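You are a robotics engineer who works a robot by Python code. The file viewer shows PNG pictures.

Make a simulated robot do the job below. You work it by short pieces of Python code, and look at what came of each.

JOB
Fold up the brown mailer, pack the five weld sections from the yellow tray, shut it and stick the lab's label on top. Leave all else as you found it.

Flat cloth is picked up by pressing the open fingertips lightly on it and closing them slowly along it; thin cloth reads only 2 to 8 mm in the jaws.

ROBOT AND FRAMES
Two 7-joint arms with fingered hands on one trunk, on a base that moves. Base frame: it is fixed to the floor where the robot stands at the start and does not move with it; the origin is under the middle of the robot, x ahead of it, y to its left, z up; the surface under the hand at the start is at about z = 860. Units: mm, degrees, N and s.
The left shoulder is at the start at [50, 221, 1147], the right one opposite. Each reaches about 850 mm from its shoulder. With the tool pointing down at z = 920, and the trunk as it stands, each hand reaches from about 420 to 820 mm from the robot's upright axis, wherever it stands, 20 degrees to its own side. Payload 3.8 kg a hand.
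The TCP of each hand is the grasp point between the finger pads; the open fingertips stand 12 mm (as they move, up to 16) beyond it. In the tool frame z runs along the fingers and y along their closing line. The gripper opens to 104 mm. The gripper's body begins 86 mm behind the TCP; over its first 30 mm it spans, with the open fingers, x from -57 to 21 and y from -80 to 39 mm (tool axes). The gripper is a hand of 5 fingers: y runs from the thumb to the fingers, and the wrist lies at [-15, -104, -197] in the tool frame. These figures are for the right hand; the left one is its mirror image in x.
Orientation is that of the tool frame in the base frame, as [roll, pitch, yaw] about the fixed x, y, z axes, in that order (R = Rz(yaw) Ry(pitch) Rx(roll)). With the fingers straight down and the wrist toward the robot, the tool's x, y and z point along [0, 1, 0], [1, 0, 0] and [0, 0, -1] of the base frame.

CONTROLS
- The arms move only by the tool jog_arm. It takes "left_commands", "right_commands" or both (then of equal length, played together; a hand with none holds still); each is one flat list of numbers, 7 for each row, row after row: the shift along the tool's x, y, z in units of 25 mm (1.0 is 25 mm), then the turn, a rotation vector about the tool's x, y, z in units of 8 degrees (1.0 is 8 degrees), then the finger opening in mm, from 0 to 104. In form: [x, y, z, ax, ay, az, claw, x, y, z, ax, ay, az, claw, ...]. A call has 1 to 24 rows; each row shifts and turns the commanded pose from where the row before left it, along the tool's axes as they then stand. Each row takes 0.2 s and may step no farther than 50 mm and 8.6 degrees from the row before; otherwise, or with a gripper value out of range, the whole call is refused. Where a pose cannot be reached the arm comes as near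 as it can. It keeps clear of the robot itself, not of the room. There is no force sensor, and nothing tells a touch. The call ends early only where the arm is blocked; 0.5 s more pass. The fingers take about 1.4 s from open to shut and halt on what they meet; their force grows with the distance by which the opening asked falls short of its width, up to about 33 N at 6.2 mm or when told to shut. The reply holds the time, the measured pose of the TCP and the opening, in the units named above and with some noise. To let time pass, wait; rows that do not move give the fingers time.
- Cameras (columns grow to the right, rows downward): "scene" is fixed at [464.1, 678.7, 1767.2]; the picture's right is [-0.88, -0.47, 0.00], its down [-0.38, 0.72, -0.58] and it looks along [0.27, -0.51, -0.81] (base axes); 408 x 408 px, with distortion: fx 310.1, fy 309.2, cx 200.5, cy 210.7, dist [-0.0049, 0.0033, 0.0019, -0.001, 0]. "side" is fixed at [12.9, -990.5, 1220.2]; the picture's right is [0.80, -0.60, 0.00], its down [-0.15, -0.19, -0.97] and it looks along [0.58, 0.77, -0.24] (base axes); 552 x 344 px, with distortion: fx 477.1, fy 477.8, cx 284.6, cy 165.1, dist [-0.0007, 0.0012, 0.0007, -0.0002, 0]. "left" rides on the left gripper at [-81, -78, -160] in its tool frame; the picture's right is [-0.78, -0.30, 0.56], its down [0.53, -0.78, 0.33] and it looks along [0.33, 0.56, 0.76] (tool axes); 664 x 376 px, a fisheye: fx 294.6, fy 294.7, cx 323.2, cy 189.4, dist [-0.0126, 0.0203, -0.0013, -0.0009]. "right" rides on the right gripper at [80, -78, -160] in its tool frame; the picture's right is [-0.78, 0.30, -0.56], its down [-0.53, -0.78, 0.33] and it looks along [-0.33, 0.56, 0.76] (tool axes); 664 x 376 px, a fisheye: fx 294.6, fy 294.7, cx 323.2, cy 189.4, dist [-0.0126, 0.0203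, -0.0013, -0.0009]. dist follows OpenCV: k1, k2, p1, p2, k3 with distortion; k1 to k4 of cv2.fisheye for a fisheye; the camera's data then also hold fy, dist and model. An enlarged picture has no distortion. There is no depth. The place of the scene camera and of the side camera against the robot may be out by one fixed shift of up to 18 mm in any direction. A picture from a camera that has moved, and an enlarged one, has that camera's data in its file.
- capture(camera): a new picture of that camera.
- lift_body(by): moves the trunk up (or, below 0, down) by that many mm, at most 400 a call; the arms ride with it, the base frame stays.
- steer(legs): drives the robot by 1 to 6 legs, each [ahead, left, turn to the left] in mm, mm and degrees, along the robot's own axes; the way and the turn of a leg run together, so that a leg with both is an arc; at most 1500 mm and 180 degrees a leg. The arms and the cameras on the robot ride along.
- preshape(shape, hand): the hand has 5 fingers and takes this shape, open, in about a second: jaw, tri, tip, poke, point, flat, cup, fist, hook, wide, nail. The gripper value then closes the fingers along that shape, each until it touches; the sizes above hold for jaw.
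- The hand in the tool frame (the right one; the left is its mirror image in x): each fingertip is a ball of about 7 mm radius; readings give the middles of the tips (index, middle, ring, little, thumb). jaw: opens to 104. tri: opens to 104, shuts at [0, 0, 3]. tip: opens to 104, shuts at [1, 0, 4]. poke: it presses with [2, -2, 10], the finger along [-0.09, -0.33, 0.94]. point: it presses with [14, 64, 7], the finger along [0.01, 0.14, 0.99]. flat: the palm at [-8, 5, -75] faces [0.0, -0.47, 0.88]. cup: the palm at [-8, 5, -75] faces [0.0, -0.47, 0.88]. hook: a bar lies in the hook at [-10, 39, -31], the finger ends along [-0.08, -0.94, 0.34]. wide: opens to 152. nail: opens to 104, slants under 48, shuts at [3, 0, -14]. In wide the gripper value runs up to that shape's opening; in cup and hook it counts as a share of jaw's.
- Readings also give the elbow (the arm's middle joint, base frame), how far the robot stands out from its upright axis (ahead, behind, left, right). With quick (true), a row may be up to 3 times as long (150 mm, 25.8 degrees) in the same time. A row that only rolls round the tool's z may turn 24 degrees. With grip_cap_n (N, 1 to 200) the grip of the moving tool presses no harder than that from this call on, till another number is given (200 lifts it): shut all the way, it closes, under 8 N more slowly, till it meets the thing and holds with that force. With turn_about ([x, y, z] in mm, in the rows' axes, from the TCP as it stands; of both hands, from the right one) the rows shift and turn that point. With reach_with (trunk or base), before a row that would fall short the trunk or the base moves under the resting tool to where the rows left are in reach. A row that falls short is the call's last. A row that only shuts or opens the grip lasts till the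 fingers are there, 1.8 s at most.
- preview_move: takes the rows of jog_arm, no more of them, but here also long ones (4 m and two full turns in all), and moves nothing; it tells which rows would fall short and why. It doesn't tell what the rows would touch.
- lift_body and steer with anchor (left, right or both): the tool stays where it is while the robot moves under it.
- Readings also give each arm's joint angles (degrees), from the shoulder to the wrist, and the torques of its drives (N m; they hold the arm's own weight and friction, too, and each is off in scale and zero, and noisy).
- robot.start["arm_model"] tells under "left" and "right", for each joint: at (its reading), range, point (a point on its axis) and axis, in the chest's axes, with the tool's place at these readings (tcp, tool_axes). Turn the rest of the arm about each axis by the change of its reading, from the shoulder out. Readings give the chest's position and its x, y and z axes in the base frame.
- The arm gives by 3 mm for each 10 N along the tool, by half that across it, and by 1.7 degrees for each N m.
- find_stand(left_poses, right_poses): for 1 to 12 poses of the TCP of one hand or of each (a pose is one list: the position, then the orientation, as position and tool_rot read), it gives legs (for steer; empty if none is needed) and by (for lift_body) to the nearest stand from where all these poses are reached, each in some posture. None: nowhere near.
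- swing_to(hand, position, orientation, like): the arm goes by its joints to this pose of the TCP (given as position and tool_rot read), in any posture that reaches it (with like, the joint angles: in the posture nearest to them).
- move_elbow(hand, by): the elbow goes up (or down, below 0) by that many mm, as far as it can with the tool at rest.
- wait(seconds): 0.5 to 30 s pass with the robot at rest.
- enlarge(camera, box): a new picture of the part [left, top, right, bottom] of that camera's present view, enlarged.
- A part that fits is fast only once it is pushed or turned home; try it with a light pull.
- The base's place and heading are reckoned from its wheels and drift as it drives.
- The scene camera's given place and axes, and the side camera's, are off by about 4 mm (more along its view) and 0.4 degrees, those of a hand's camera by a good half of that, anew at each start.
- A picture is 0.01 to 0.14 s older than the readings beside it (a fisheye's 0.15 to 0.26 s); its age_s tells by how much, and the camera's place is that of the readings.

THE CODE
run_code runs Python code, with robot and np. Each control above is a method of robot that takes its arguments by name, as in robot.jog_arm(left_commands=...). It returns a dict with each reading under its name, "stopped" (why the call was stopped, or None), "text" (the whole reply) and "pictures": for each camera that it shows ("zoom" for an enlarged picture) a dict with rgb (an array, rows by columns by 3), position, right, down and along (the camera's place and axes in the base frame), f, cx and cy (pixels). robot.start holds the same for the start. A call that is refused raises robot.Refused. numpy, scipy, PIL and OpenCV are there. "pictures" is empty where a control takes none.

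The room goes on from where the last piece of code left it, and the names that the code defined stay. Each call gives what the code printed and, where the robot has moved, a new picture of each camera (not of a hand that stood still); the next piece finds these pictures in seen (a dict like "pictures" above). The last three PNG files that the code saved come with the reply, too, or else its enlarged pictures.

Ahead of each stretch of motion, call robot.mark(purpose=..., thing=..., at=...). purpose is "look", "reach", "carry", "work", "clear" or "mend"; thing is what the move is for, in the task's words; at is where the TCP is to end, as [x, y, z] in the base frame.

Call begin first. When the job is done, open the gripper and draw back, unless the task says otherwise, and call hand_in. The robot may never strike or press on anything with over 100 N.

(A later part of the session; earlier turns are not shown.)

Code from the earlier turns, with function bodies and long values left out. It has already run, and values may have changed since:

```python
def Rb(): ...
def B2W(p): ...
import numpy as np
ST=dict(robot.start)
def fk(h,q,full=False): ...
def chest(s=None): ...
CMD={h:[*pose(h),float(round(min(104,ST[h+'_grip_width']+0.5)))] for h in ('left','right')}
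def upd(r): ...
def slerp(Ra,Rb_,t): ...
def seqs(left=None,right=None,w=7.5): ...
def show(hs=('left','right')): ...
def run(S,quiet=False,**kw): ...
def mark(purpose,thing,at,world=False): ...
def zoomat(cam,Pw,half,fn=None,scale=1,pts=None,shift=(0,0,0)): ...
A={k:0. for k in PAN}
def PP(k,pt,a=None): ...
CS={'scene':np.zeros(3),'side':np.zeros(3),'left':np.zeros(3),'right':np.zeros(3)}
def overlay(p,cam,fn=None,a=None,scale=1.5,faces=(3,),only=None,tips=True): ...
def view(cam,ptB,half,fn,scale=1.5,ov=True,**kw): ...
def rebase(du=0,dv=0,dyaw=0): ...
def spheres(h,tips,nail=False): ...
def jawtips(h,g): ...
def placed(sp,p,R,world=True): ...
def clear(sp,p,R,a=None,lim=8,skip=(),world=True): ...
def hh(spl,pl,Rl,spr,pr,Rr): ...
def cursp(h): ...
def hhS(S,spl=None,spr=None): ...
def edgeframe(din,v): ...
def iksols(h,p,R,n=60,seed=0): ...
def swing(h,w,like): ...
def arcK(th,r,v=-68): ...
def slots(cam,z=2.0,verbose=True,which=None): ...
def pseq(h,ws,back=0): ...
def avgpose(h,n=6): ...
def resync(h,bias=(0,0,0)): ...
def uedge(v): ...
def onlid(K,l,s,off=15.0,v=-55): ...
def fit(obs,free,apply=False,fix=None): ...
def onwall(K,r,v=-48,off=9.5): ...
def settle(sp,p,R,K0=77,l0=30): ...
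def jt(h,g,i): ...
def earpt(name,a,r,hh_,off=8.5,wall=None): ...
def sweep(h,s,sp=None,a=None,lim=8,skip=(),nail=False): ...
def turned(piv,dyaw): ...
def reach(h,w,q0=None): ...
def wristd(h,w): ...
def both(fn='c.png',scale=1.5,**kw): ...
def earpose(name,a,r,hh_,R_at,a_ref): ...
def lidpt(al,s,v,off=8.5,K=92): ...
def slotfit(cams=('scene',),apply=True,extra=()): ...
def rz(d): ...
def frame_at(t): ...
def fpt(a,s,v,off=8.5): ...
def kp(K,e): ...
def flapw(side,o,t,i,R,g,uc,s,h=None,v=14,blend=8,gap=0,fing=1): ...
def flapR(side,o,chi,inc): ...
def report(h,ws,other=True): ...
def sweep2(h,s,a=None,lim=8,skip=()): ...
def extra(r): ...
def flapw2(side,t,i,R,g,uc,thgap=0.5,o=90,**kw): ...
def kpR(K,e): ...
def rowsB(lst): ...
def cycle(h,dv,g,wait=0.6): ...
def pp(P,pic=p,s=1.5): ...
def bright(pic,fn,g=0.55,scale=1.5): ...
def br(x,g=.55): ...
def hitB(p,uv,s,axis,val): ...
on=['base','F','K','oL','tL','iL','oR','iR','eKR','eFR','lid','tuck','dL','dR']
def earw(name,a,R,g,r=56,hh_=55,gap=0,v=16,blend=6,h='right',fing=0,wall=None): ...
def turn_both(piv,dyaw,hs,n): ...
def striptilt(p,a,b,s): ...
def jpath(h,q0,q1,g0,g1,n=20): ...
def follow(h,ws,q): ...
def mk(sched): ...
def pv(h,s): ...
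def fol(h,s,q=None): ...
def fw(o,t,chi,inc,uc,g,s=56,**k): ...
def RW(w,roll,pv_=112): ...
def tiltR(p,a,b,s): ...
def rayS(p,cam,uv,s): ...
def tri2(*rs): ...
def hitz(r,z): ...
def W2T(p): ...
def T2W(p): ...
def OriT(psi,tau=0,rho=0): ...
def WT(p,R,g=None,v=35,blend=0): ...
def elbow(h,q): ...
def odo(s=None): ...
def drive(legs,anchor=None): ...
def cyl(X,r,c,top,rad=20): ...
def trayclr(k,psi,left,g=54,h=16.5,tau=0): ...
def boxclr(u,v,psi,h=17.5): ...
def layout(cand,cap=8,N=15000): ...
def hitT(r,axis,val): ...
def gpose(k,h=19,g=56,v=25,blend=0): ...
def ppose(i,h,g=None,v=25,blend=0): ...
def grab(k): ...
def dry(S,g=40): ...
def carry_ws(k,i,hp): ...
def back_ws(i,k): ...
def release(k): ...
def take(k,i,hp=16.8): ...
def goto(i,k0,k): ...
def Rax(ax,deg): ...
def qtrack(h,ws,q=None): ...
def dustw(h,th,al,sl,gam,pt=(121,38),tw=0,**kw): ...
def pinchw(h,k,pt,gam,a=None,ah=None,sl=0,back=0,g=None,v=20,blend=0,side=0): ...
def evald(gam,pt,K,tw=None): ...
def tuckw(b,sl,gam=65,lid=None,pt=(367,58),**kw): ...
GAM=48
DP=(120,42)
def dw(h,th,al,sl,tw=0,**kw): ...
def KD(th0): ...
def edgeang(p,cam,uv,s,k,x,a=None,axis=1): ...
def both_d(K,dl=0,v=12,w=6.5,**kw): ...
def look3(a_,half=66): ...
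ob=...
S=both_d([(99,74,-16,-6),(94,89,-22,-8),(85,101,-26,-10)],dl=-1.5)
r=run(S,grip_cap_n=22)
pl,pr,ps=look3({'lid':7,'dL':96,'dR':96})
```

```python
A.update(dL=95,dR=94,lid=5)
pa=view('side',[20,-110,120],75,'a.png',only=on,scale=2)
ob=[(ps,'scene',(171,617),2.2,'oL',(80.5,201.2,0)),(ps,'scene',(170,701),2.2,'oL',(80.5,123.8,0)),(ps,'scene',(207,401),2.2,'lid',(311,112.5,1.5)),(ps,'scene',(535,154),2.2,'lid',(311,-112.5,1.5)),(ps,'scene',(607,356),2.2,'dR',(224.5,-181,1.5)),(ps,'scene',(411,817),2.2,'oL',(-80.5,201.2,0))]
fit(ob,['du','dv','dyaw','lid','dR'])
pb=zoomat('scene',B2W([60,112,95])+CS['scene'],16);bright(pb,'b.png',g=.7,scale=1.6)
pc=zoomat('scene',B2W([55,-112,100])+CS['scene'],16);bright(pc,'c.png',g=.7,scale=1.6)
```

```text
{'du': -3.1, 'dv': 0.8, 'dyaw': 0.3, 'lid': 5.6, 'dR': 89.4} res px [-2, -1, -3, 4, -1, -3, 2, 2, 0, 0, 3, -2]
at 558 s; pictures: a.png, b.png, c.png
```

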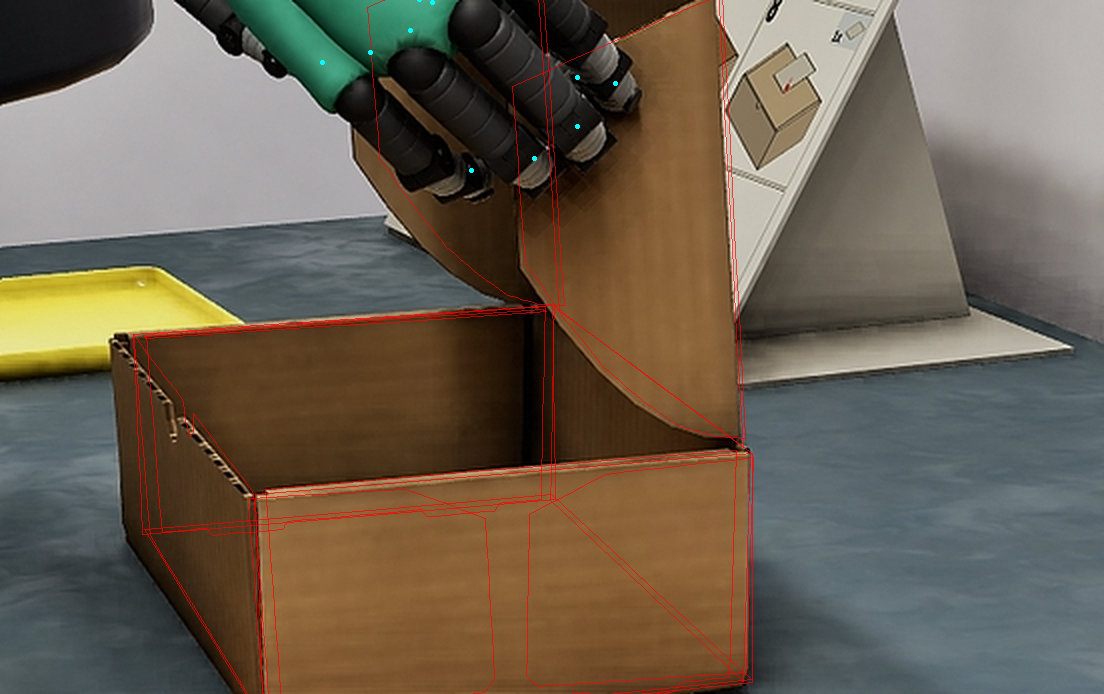

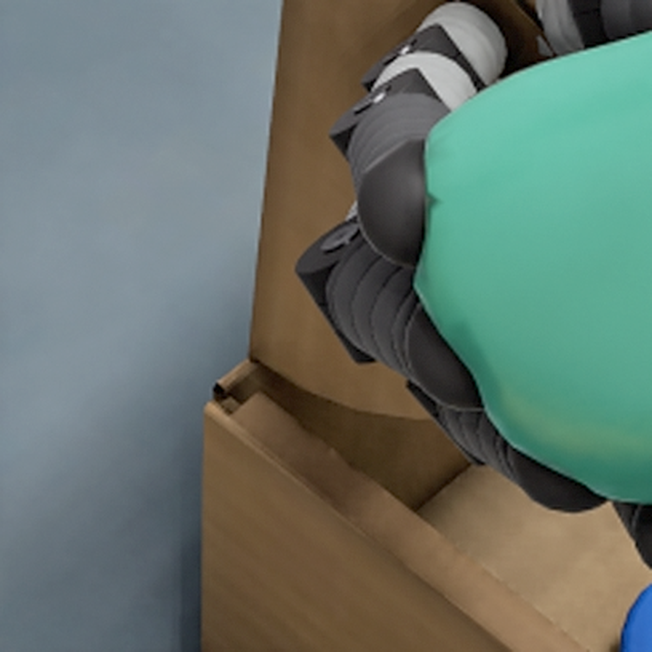

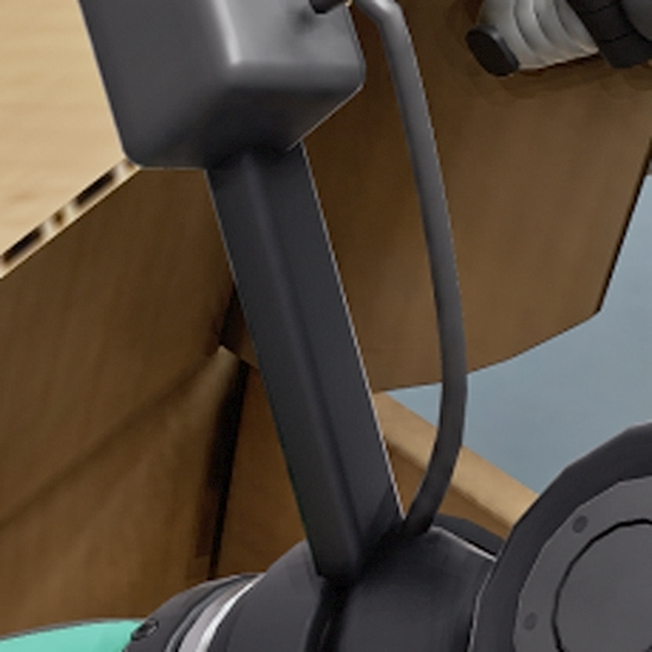

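```python
rebase(-3.1,0.6,0.2)
ALC={'left':(102,-11),'right':(106,-15)}
def lower(ths,dl=-1.5,v=13,w=6.5,sl=-26,dg=0):
    ws={h:[dustw(h,t,ALC[h][0],sl,GAM+dg*(i+1)/len(ths),(DP[0]+dl,DP[1]),tw=ALC[h][1],g=0,v=v,tuck=52) for i,t in enumerate(ths)] for h in('left','right')}
    S=seqs(left=ws['left'],right=ws['right'],w=w)
    for h in S:
        t=pv(h,S[h]);assert 'every row' in t,(h,t);print(h,fol(h,S[h])[-1])
    print(len(S['left']),hhS(S));return S,ws
S,ws=lower([81,72,62])
mark('work','mailer lid',dw('left',46,102,-26,-11)['p'],world=True)
r=run(S,grip_cap_n=18);extra(r)
a_={'lid':29,'dL':96,'dR':95}
pa=view('side',[20,-110,120],75,'a.png',only=on,scale=2,a=a_)
ps=view('scene',[10,0,120],62,'c.png',only=on,scale=2.2,a=a_)
pb=zoomat('scene',B2W([50,112,90])+CS['scene'],16);bright(pb,'b.png',g=.7,scale=1.6)
```

```text
{'o': array([616.53743423,  21.18333526, 860.        ]), 'yaw': np.float64(-18.02422914291178)}
left [59, 45, -65, 134, -2, -90, 161, 0]
right [67, 46, -74, 137, -2, -109, 172, 0]
6 (96.6, 'wrist', 'wrist', 1)
t 559.9
left tcpB [-11.5 113.6 168.6] err [0.5 8.  2.7] rot 1.4 g 0.0 q [55, 44, -60, 134, -4, -91, 158]
   tips [[-4.1, 118.7, 171.1], [-8.8, 118.2, 154.0], [-18.3, 117.0, 142.6], [-35.6, 120.3, 132.6], [-11.4, 105.3, 169.9]]
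right tcpB [  -9.1 -105.8  165.9] err [ 2.3 -3.  -0.3] rot 1.6 g 0.1 q [69, 45, -76, 136, -2, -110, 173]
   tips [[1.8, -110.6, 174.2], [-6.8, -111.1, 153.1], [-18.1, -110.0, 139.9], [-34.2, -110.9, 129.2], [-7.9, -98.1, 169.4]]
at 560 s; pictures: scene, right, left, side, a.png, c.png, b.png
```

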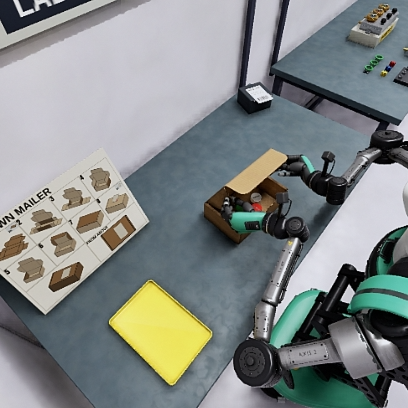

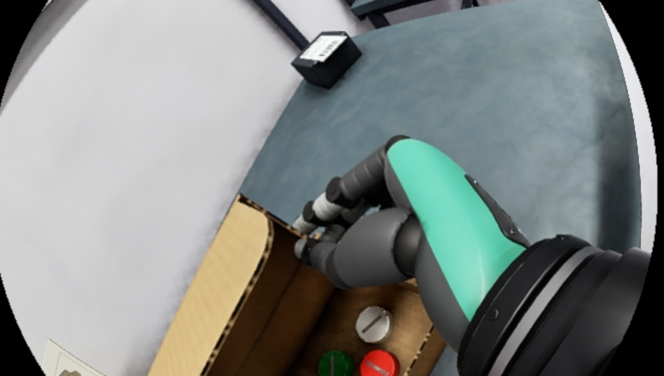

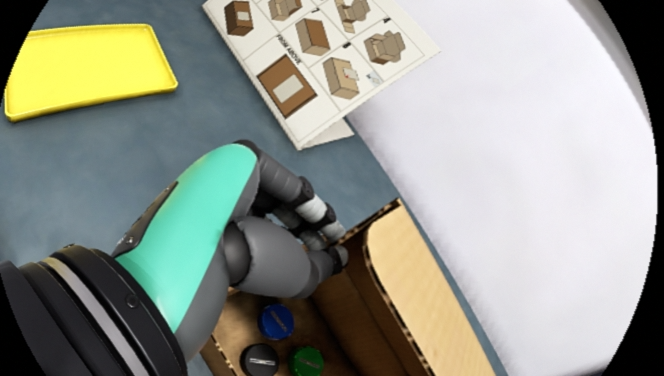

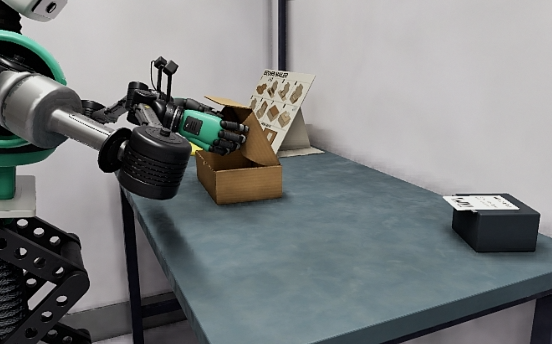

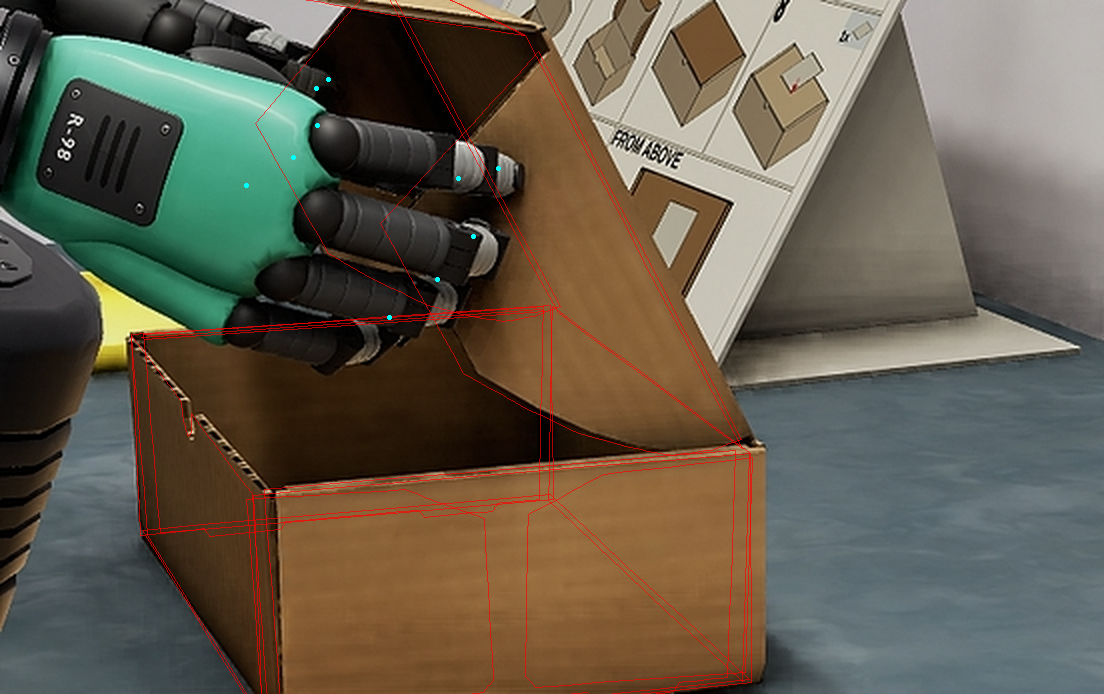

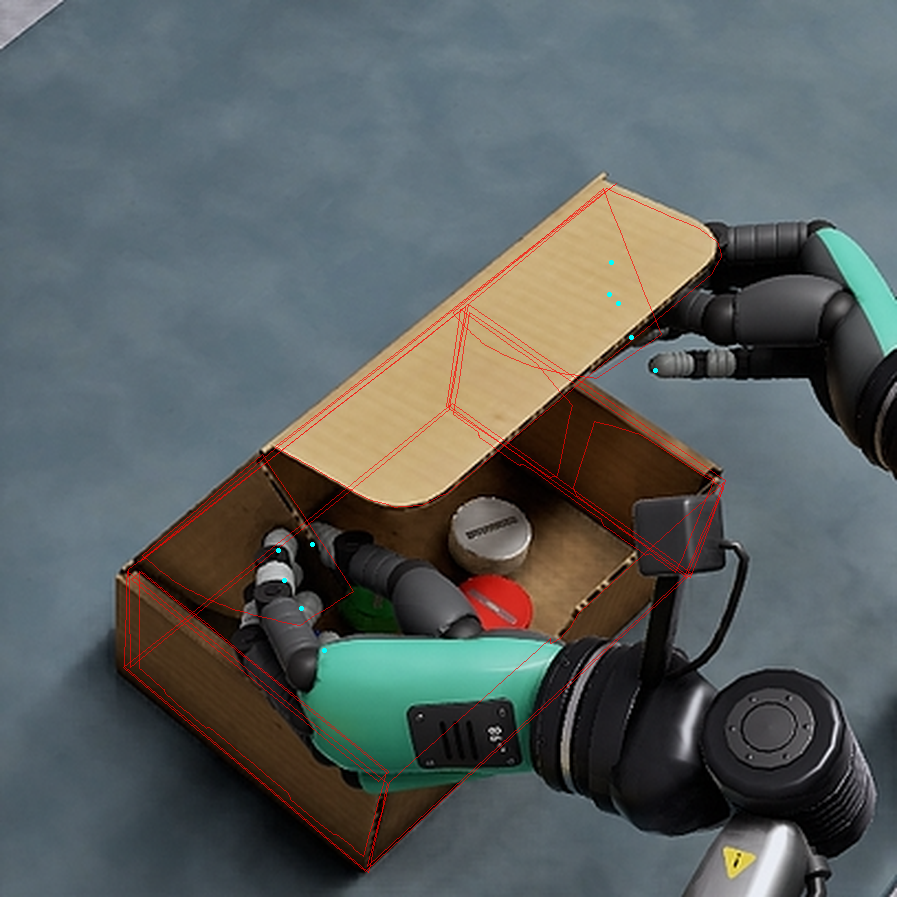

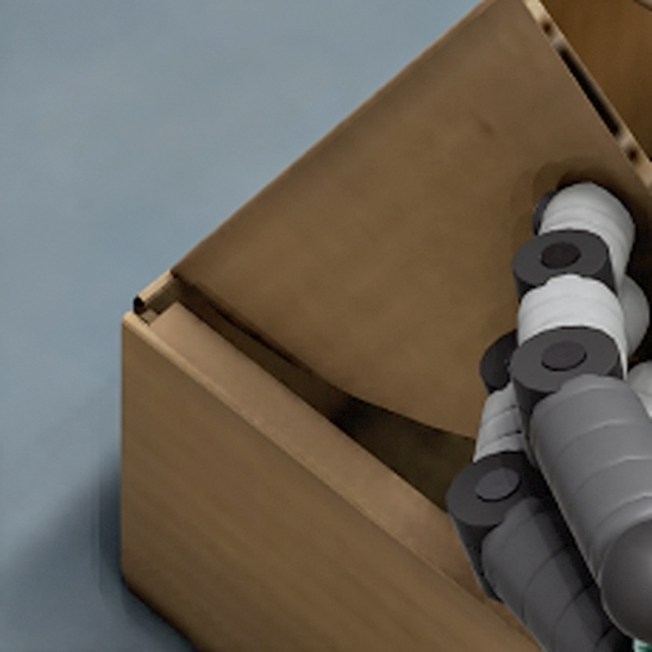

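```python
ob=[(ps,'scene',(117,576),2.2,'oL',(80.5,201.2,0)),(ps,'scene',(117,668),2.2,'oL',(80.5,123.8,0)),(ps,'scene',(260,451),2.2,'lid',(311,112.5,1.5)),(ps,'scene',(606,176),2.2,'lid',(311,-112.5,1.5)),(ps,'scene',(722,469),2.2,'oR',(-80.5,-201.2,0)),(ps,'scene',(363,868),2.2,'oL',(-80.5,123.8,0))]
A.update(lid=29,dL=97,dR=96);o=fit(ob,['du','dv','dyaw','lid'])
print({h:W2T(ST[h+'_elbow']).round() for h in('left','right')})
rebase(o['du'],o['dv']*.5,o['dyaw']*.5);A['lid']=o['lid']
for dg in(0,8,14):
    S,ws=lower([56,50,44],dl=-.5,dg=dg)
    for h in S:
        q=fol(h,S[h])[-1][:7];c,Rc=chest();pts=fk(h,q,True)[3];print(dg,h,'elbow',W2T(c+Rc@pts[3]).round(),'wrist',W2T(c+Rc@pts[5]).round())
    report('left',ws['left'][-1:],other=False);report('right',ws['right'][-1:],other=False)
    print({k:v for k,v in clear(spheres('left',jawtips('left',3)),ws['left'][-1]['p'],ws['left'][-1]['R'],a=ws['left'][-1]['a'],lim=25).items() if not k.startswith('dL')})
```

```text
{'du': 4.1, 'dv': 0.0, 'dyaw': 0.8, 'lid': 29.3} res px [0, -3, -2, 1, 3, -2, -1, 0, -1, 0, -1, 3]
{'left': array([-52., 655., 145.]), 'right': array([ -10., -154.,  186.])}
{'o': array([620.43622983,  19.91471675, 860.        ]), 'yaw': np.float64(-17.62422914291178)}
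left [39, 45, -66, 131, -40, -78, 172, 0]
right [40, 44, -71, 133, -44, -98, 172, 0]
5 (96.6, 'wrist', 'wrist', 0)
0 left elbow [-103.  659.  102.] wrist [ 16. 353. 127.]
0 right elbow [ -80. -153.  100.] wrist [ -2. 166. 123.]
[48, 102, 102, 52] [-35. 106. 133.] {'tL:lit3': 3.5, 'iL:lit3': 4.9, 'dL:idx3': -3.7, 'dL:mid3': -1.3, 'dL:ring3': 4.0, 'dL:th2': 2.7, 'dL:th3': -4.6} table 80 wd 313 
[48, 106, 106, 52] [ -35. -103.  134.] {'tR:lit3': 3.9, 'dR:idx3': -4.3, 'dR:mid3': -1.0, 'dR:th2': 2.7, 'dR:th3': -5.2} table 80 wd 303 
{'F:lit1': 23.9, 'F:lit2': 23.8, 'lid:idx3': 24.5, 'eFL:ring2': 24.3, 'eFL:ring3': 22.9, 'eFL:lit1': 22.2, 'eFL:lit2': 13.2, 'eFL:lit3': 8.3, 'oL:ring2': 19.9, 'oL:ring3': 19.4, 'oL:lit1': 18.1, 'oL:lit2': 8.2, 'oL:lit3': 5.0, 'tL:ring2': 18.9, 'tL:ring3': 17.9, 'tL:lit1': 18.6, 'tL:lit2': 8.1, 'tL:lit3': 3.5, 'iL:ring2': 21.8, 'iL:ring3': 19.2, 'iL:lit1': 24.0, 'iL:lit2': 12.9, 'iL:lit3': 5.0}
left [47, 47, -69, 134, -26, -84, 169, 0]
right [50, 45, -74, 136, -29, -104, 172, 0]
4 (96.8, 'wrist', 'wrist', 0)
8 left elbow [-83. 667. 126.] wrist [ 17. 355. 157.]
8 right elbow [ -52. -156.  126.] wrist [  3. 167. 160.]
[48, 102, 102, 52] [-35. 106. 134.] {'dL:idx3': -3.7, 'dL:mid3': -1.0, 'dL:ring3': 4.5, 'dL:th2': 3.7, 'dL:th3': -4.4} table 86 wd 299 
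[48, 106, 106, 52] [ -34. -103.  134.] {'dR:idx3': -4.4, 'dR:mid3': -0.7, 'dR:th2': 3.6, 'dR:th3': -4.8} table 87 wd 288 
{'F:lit2': 22.8, 'F:lit3': 23.9, 'lid:idx3': 24.4, 'tuck:th1': 16.6, 'tuck:th2': 18.9, 'eFL:ring3': 23.4, 'eFL:lit1': 24.8, 'eFL:lit2': 15.1, 'eFL:lit3': 9.9, 'oL:ring2': 21.3, 'oL:ring3': 20.4, 'oL:lit1': 20.9, 'oL:lit2': 10.6, 'oL:lit3': 7.2, 'tL:ring2': 20.2, 'tL:ring3': 18.3, 'tL:lit1': 21.2, 'tL:lit2': 10.3, 'tL:lit3': 5.3, 'iL:ring2': 23.0, 'iL:ring3': 19.7, 'iL:lit2': 14.8, 'iL:lit3': 6.8}
left [49, 47, -66, 135, -16, -86, 165, 0]
right [55, 46, -75, 138, -18, -107, 172, 0]
4 (97.0, 'wrist', 'wrist', 0)
14 left elbow [-77. 668. 132.] wrist [ 25. 358. 181.]
14 right elbow [ -41. -159.  143.] wrist [  3. 165. 180.]
[48, 102, 102, 52] [-35. 106. 134.] {'dL:idx3': -3.7, 'dL:mid3': -0.9, 'dL:ring3': 4.7, 'dL:th2': 4.1, 'dL:th3': -4.2} table 88 wd 293 
[48, 106, 106, 52] [ -34. -103.  134.] {'dR:idx3': -4.4, 'dR:mid3': -0.5, 'dR:th2': 4.1, 'dR:th3': -4.5} table 89 wd 280 
{'F:lit2': 22.7, 'F:lit3': 22.6, 'lid:idx3': 24.4, 'tuck:th1': 9.6, 'tuck:th2': 12.7, 'eFL:ring3': 23.9, 'eFL:lit2': 17.1, 'eFL:lit3': 11.7, 'oL:ring2': 22.6, 'oL:ring3': 21.2, 'oL:lit1': 23.7, 'oL:lit2': 12.9, 'oL:lit3': 9.0, 'tL:ring2': 21.5, 'tL:ring3': 18.8, 'tL:lit1': 23.8, 'tL:lit2': 12.4, 'tL:lit3': 7.2, 'iL:ring2': 24.3, 'iL:ring3': 20.2, 'iL:lit2': 16.6, 'iL:lit3': 8.6}
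at 560 s; pictures: scene, side
```

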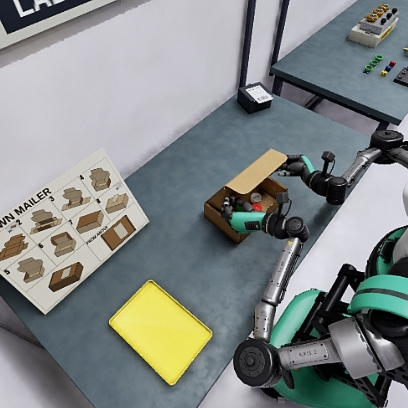

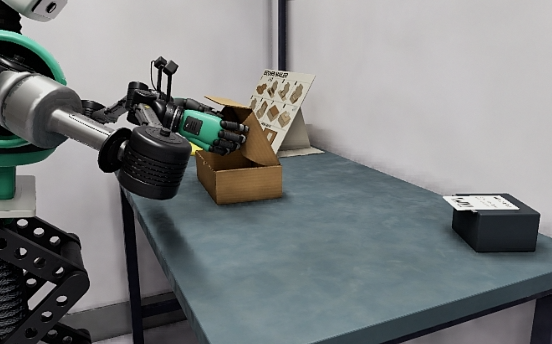

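```python
S,ws=lower([56,50,45],dl=-.3,dg=9)
mark('work','mailer lid',ws['left'][-1]['p'],world=True)
for h in S:
    e=dustw(h,45,94,-24,GAM+9,(DP[0]-.3,DP[1]),tw=-6,g=0,tuck=52);S[h]=S[h]+[((S[h][-1][0]+e['p'])/2,slerp(S[h][-1][1],e['R'],.5),0),(e['p'],e['R'],0)]
    print(pv(h,S[h]))
r=run(S,grip_cap_n=14);extra(r)
a_={'lid':47,'dL':89,'dR':89}
pa=view('side',[0,-110,110],75,'a.png',only=on,scale=2,a=a_)
ps=view('scene',[0,0,100],62,'c.png',only=on,scale=2.2,a=a_)
pb=zoomat('scene',B2W([30,112,90])+CS['scene'],18);bright(pb,'b.png',g=.7,scale=1.6)
print({h:W2T(ST[h+'_elbow']).round() for h in('left','right')})
```

```text
left [48, 47, -68, 135, -22, -85, 167, 0]
right [52, 45, -75, 137, -25, -105, 172, 0]
4 (96.8, 'wrist', 'wrist', 0)
every row is in reach
every row is in reach
t 561.7
left tcpB [-33.3 116.5 140.2] err [1.3 5.1 4.9] rot 1.1 g 0.0 q [38, 44, -57, 135, -25, -82, 159]
   tips [[-25.7, 121.2, 145.1], [-28.3, 121.0, 127.9], [-37.1, 121.9, 112.0], [-51.7, 124.7, 101.3], [-34.3, 108.3, 137.9]]
right tcpB [ -34.2 -111.6  136.5] err [ 0.3 -0.2  1.2] rot 1.1 g 0.1 q [51, 46, -74, 137, -26, -105, 170]
   tips [[-25.0, -115.0, 145.1], [-29.7, -116.8, 123.8], [-37.6, -116.0, 109.7], [-53.7, -118.7, 96.8], [-34.8, -103.3, 137.0]]
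{'left': array([-103.,  659.,  100.]), 'right': array([ -53., -161.,  132.])}
at 562 s; pictures: scene, right, left, side, a.png, c.png, b.png
```

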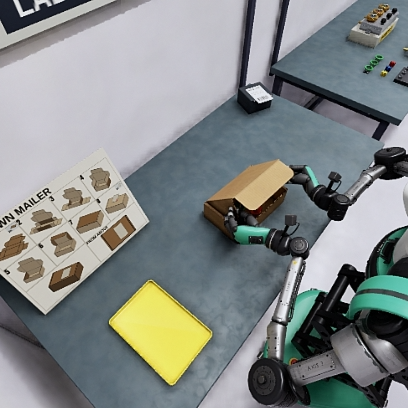

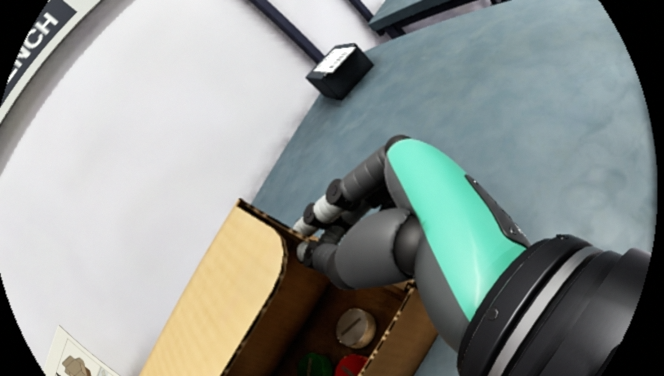

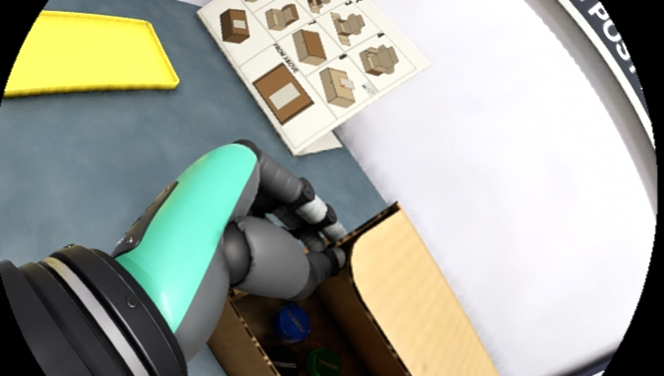

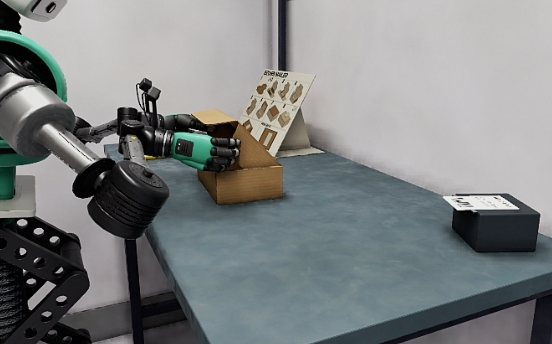

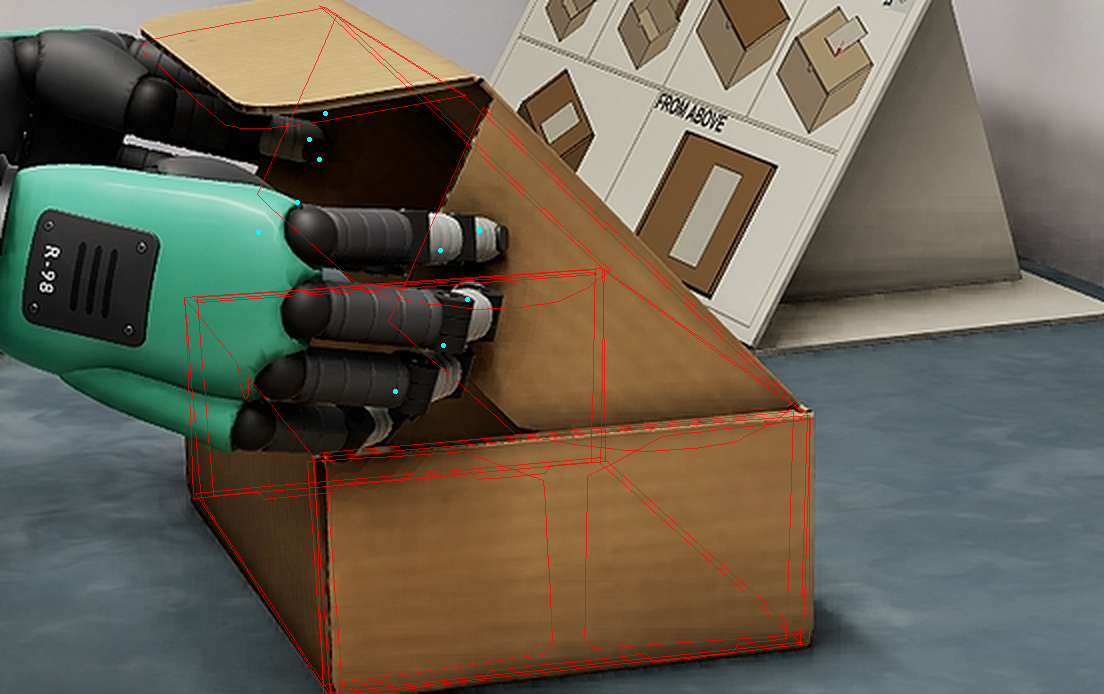

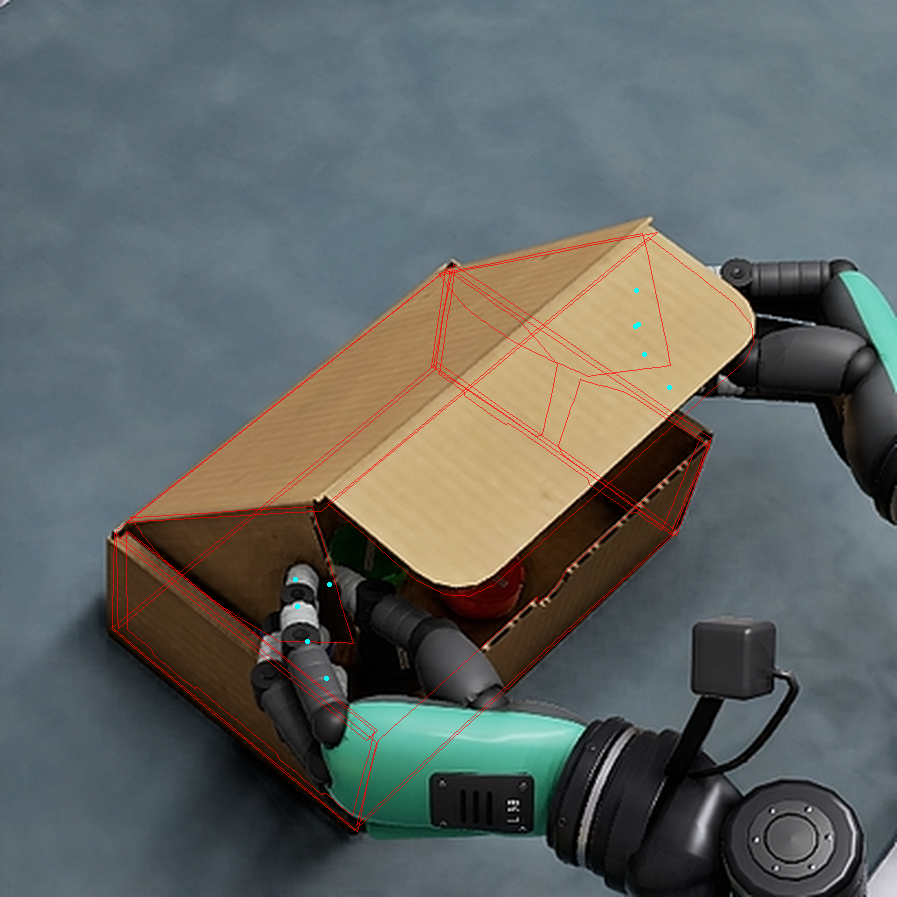

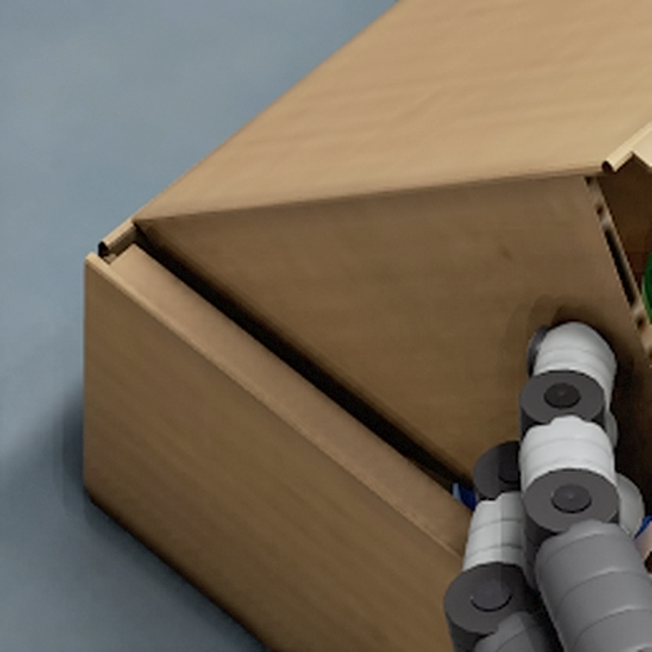

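```python
ob=[(ps,'scene',(107,538),2.2,'oL',(80.5,201.2,0)),(ps,'scene',(109,629),2.2,'oL',(80.5,123.8,0)),(ps,'scene',(316,501),2.2,'lid',(311,112.5,1.5)),(ps,'scene',(651,219),2.2,'lid',(311,-112.5,1.5)),(ps,'scene',(713,434),2.2,'oR',(-80.5,-201.2,0)),(ps,'scene',(356,829),2.2,'oL',(-80.5,123.8,0))]
A.update(lid=45,dL=90,dR=89);o=fit(ob,['du','dv','dyaw','lid'],apply=True)
pb=zoomat('scene',B2W([30,112,85])+CS['scene'],11);bright(pb,'b.png',g=.4,scale=2.2)
pb2=dict(pb);pb2['rgb']=br(pb['rgb'],.4);overlay(pb2,'scene','a.png',scale=2.2,only=['dL','tL'],faces=(0,))
```

```text
{'du': 1.2, 'dv': -0.7, 'dyaw': 0.4, 'lid': 45.8} res px [3, -3, -2, 1, 1, -1, 0, 1, 0, -3, -2, 4]
{'o': array([621.36796403,  18.88424531, 860.        ]), 'yaw': np.float64(-17.22422914291178)}
at 562 s; pictures: b.png, a.png
```

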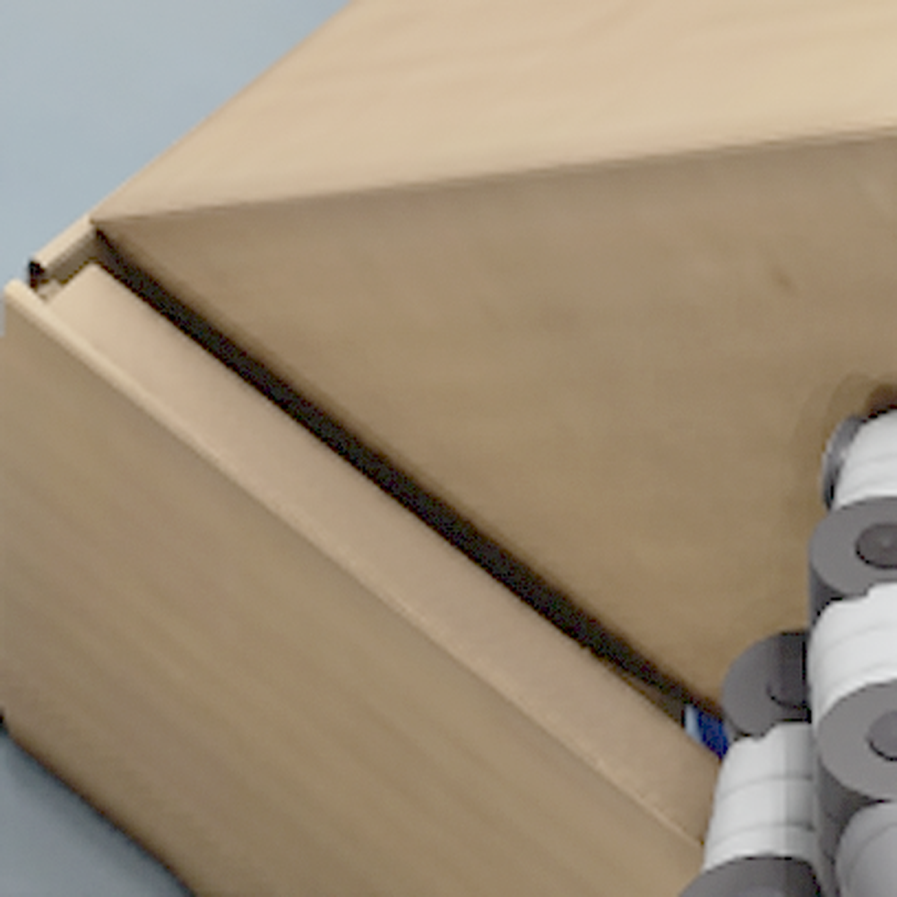

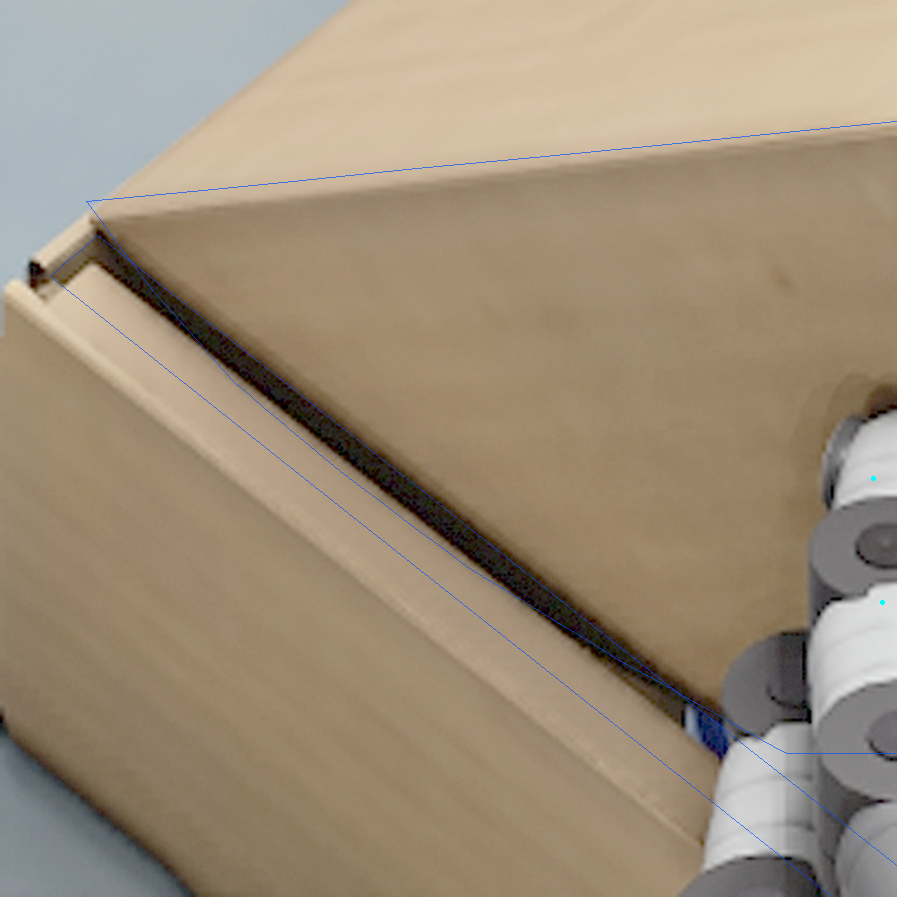

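```python
mark('clear','mailer dust flaps',CMD['left'][0],world=True)
r=run({h:[(CMD[h][0]+Rb()@np.array([0,(1 if h=='left' else 0)*1.5,2 if h=='left' else 1]),CMD[h][1],20.)] for h in('left','right')},grip_cap_n=200);extra(r)
pa=view('side',[0,-110,110],75,'a.png',only=on,scale=2)
ps=view('scene',[0,0,100],62,'c.png',only=on,scale=2.2)
```

```text
t 562.4
left tcpB [-34.5 118.5 141.6] err [0.5 4.7 4.3] rot 0.6 g 1.8 q [36, 44, -56, 136, -25, -81, 157]
   tips [[-25.5, 125.5, 145.8], [-28.5, 126.0, 129.3], [-37.6, 126.1, 113.7], [-51.3, 129.0, 102.5], [-37.3, 107.9, 139.1]]
right tcpB [ -35.3 -109.6  136.7] err [1.3 0.8 0.4] rot 0.6 g 0.1 q [50, 46, -72, 138, -27, -104, 168]
   tips [[-25.5, -116.2, 145.2], [-30.9, -116.6, 125.0], [-38.7, -116.7, 108.6], [-53.1, -120.4, 97.8], [-35.3, -97.5, 137.9]]
at 563 s; pictures: scene, right, left, side, a.png, c.png
```

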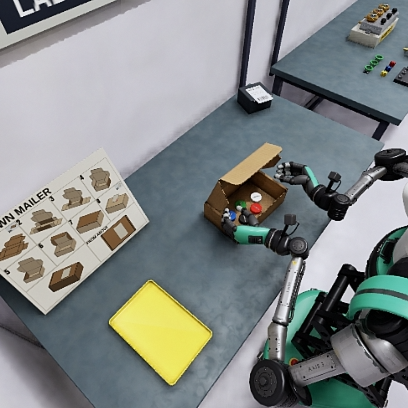

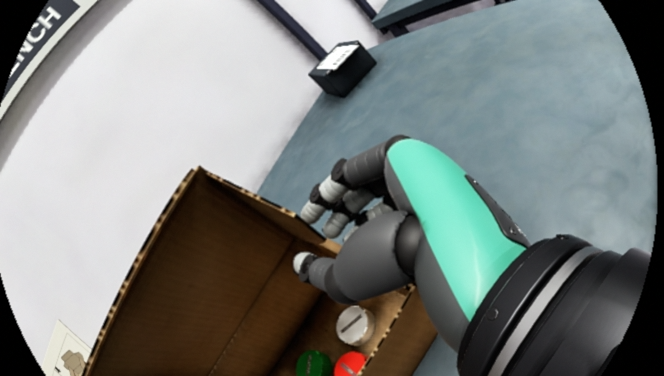

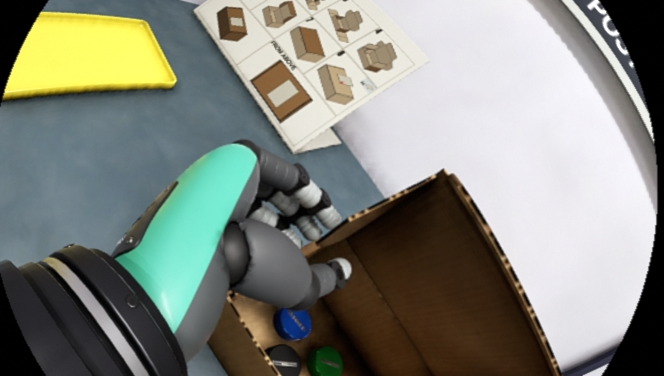

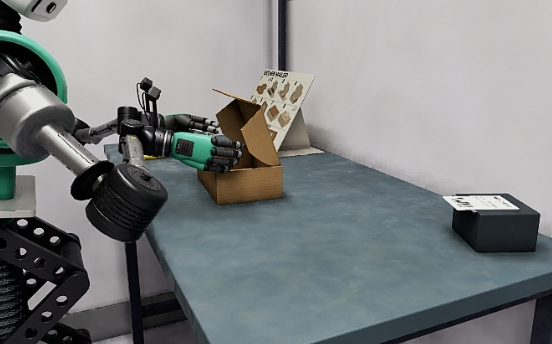

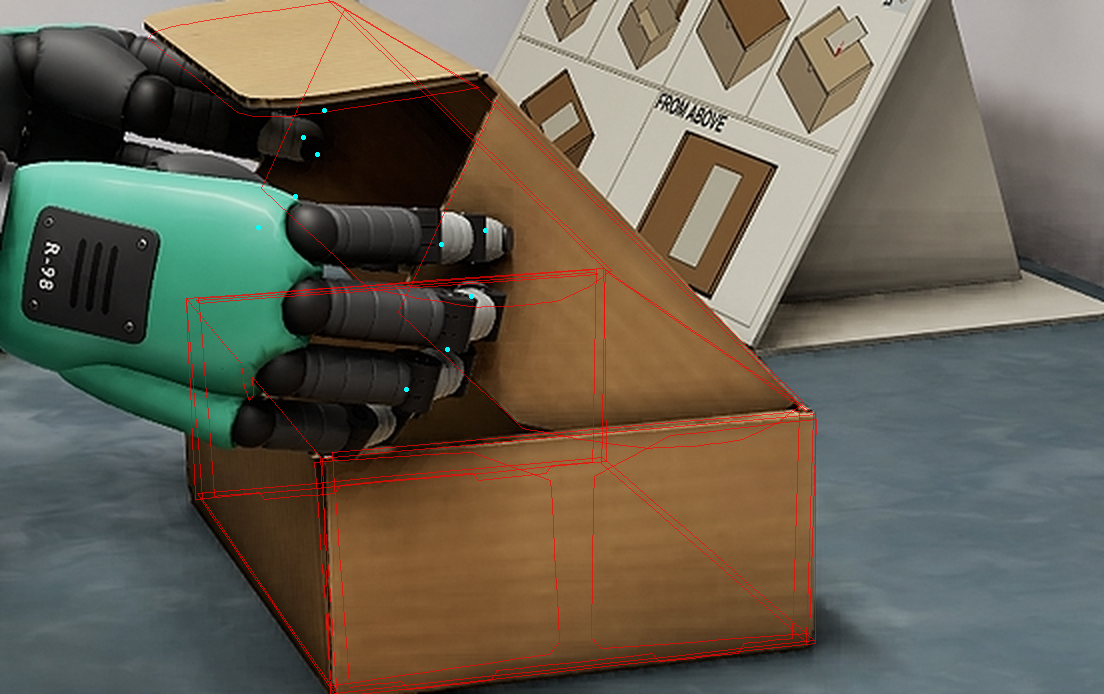

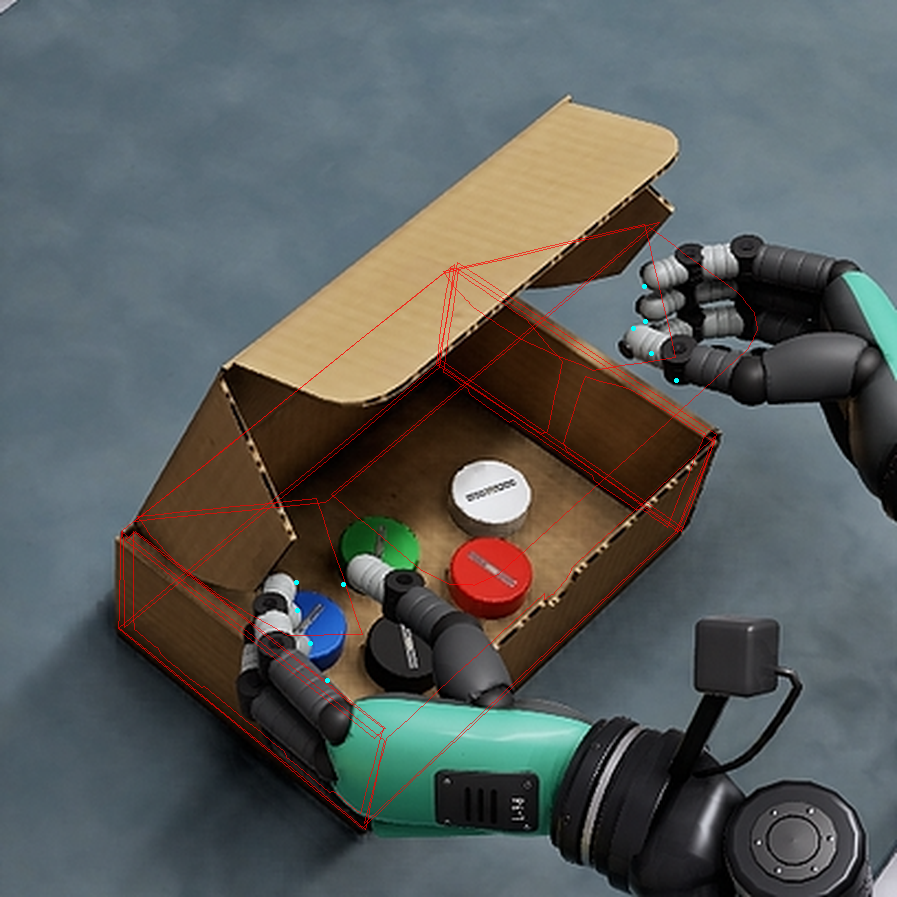

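```python
r=upd(robot.wait(seconds=0.5));show()
A.update(lid=19,dL=58,dR=58)
pa=view('side',[10,-110,130],80,'a.png',only=on,scale=2)
ps=view('scene',[10,0,120],66,'c.png',only=on,scale=2.2)
pl=view('left',PP('dL',[260,140,1.5]),150,'b.png',only=['lid','dL','oL','iL','tuck'],scale=1.2)
```

```text
left tcpB [-33.4 115.7 140.4] err [1.6 1.9 3.1] rot 0.3 g 18.9 q [36, 44, -56, 135, -25, -81, 157]
   tips [[-20.9, 129.7, 144.6], [-25.2, 129.4, 127.7], [-31.4, 133.4, 111.7], [-44.3, 140.1, 100.7], [-38.4, 98.4, 140.2]]
right tcpB [ -35.8 -107.8  135.6] err [ 0.7  2.6 -0.7] rot 0.2 g 20.5 q [50, 46, -72, 138, -27, -104, 168]
   tips [[-24.5, -121.0, 140.2], [-27.3, -121.4, 123.2], [-34.5, -125.5, 107.4], [-48.5, -132.7, 95.7], [-40.7, -90.6, 135.6]]
at 564 s; pictures: scene, right, left, side, a.png, c.png, b.png
```

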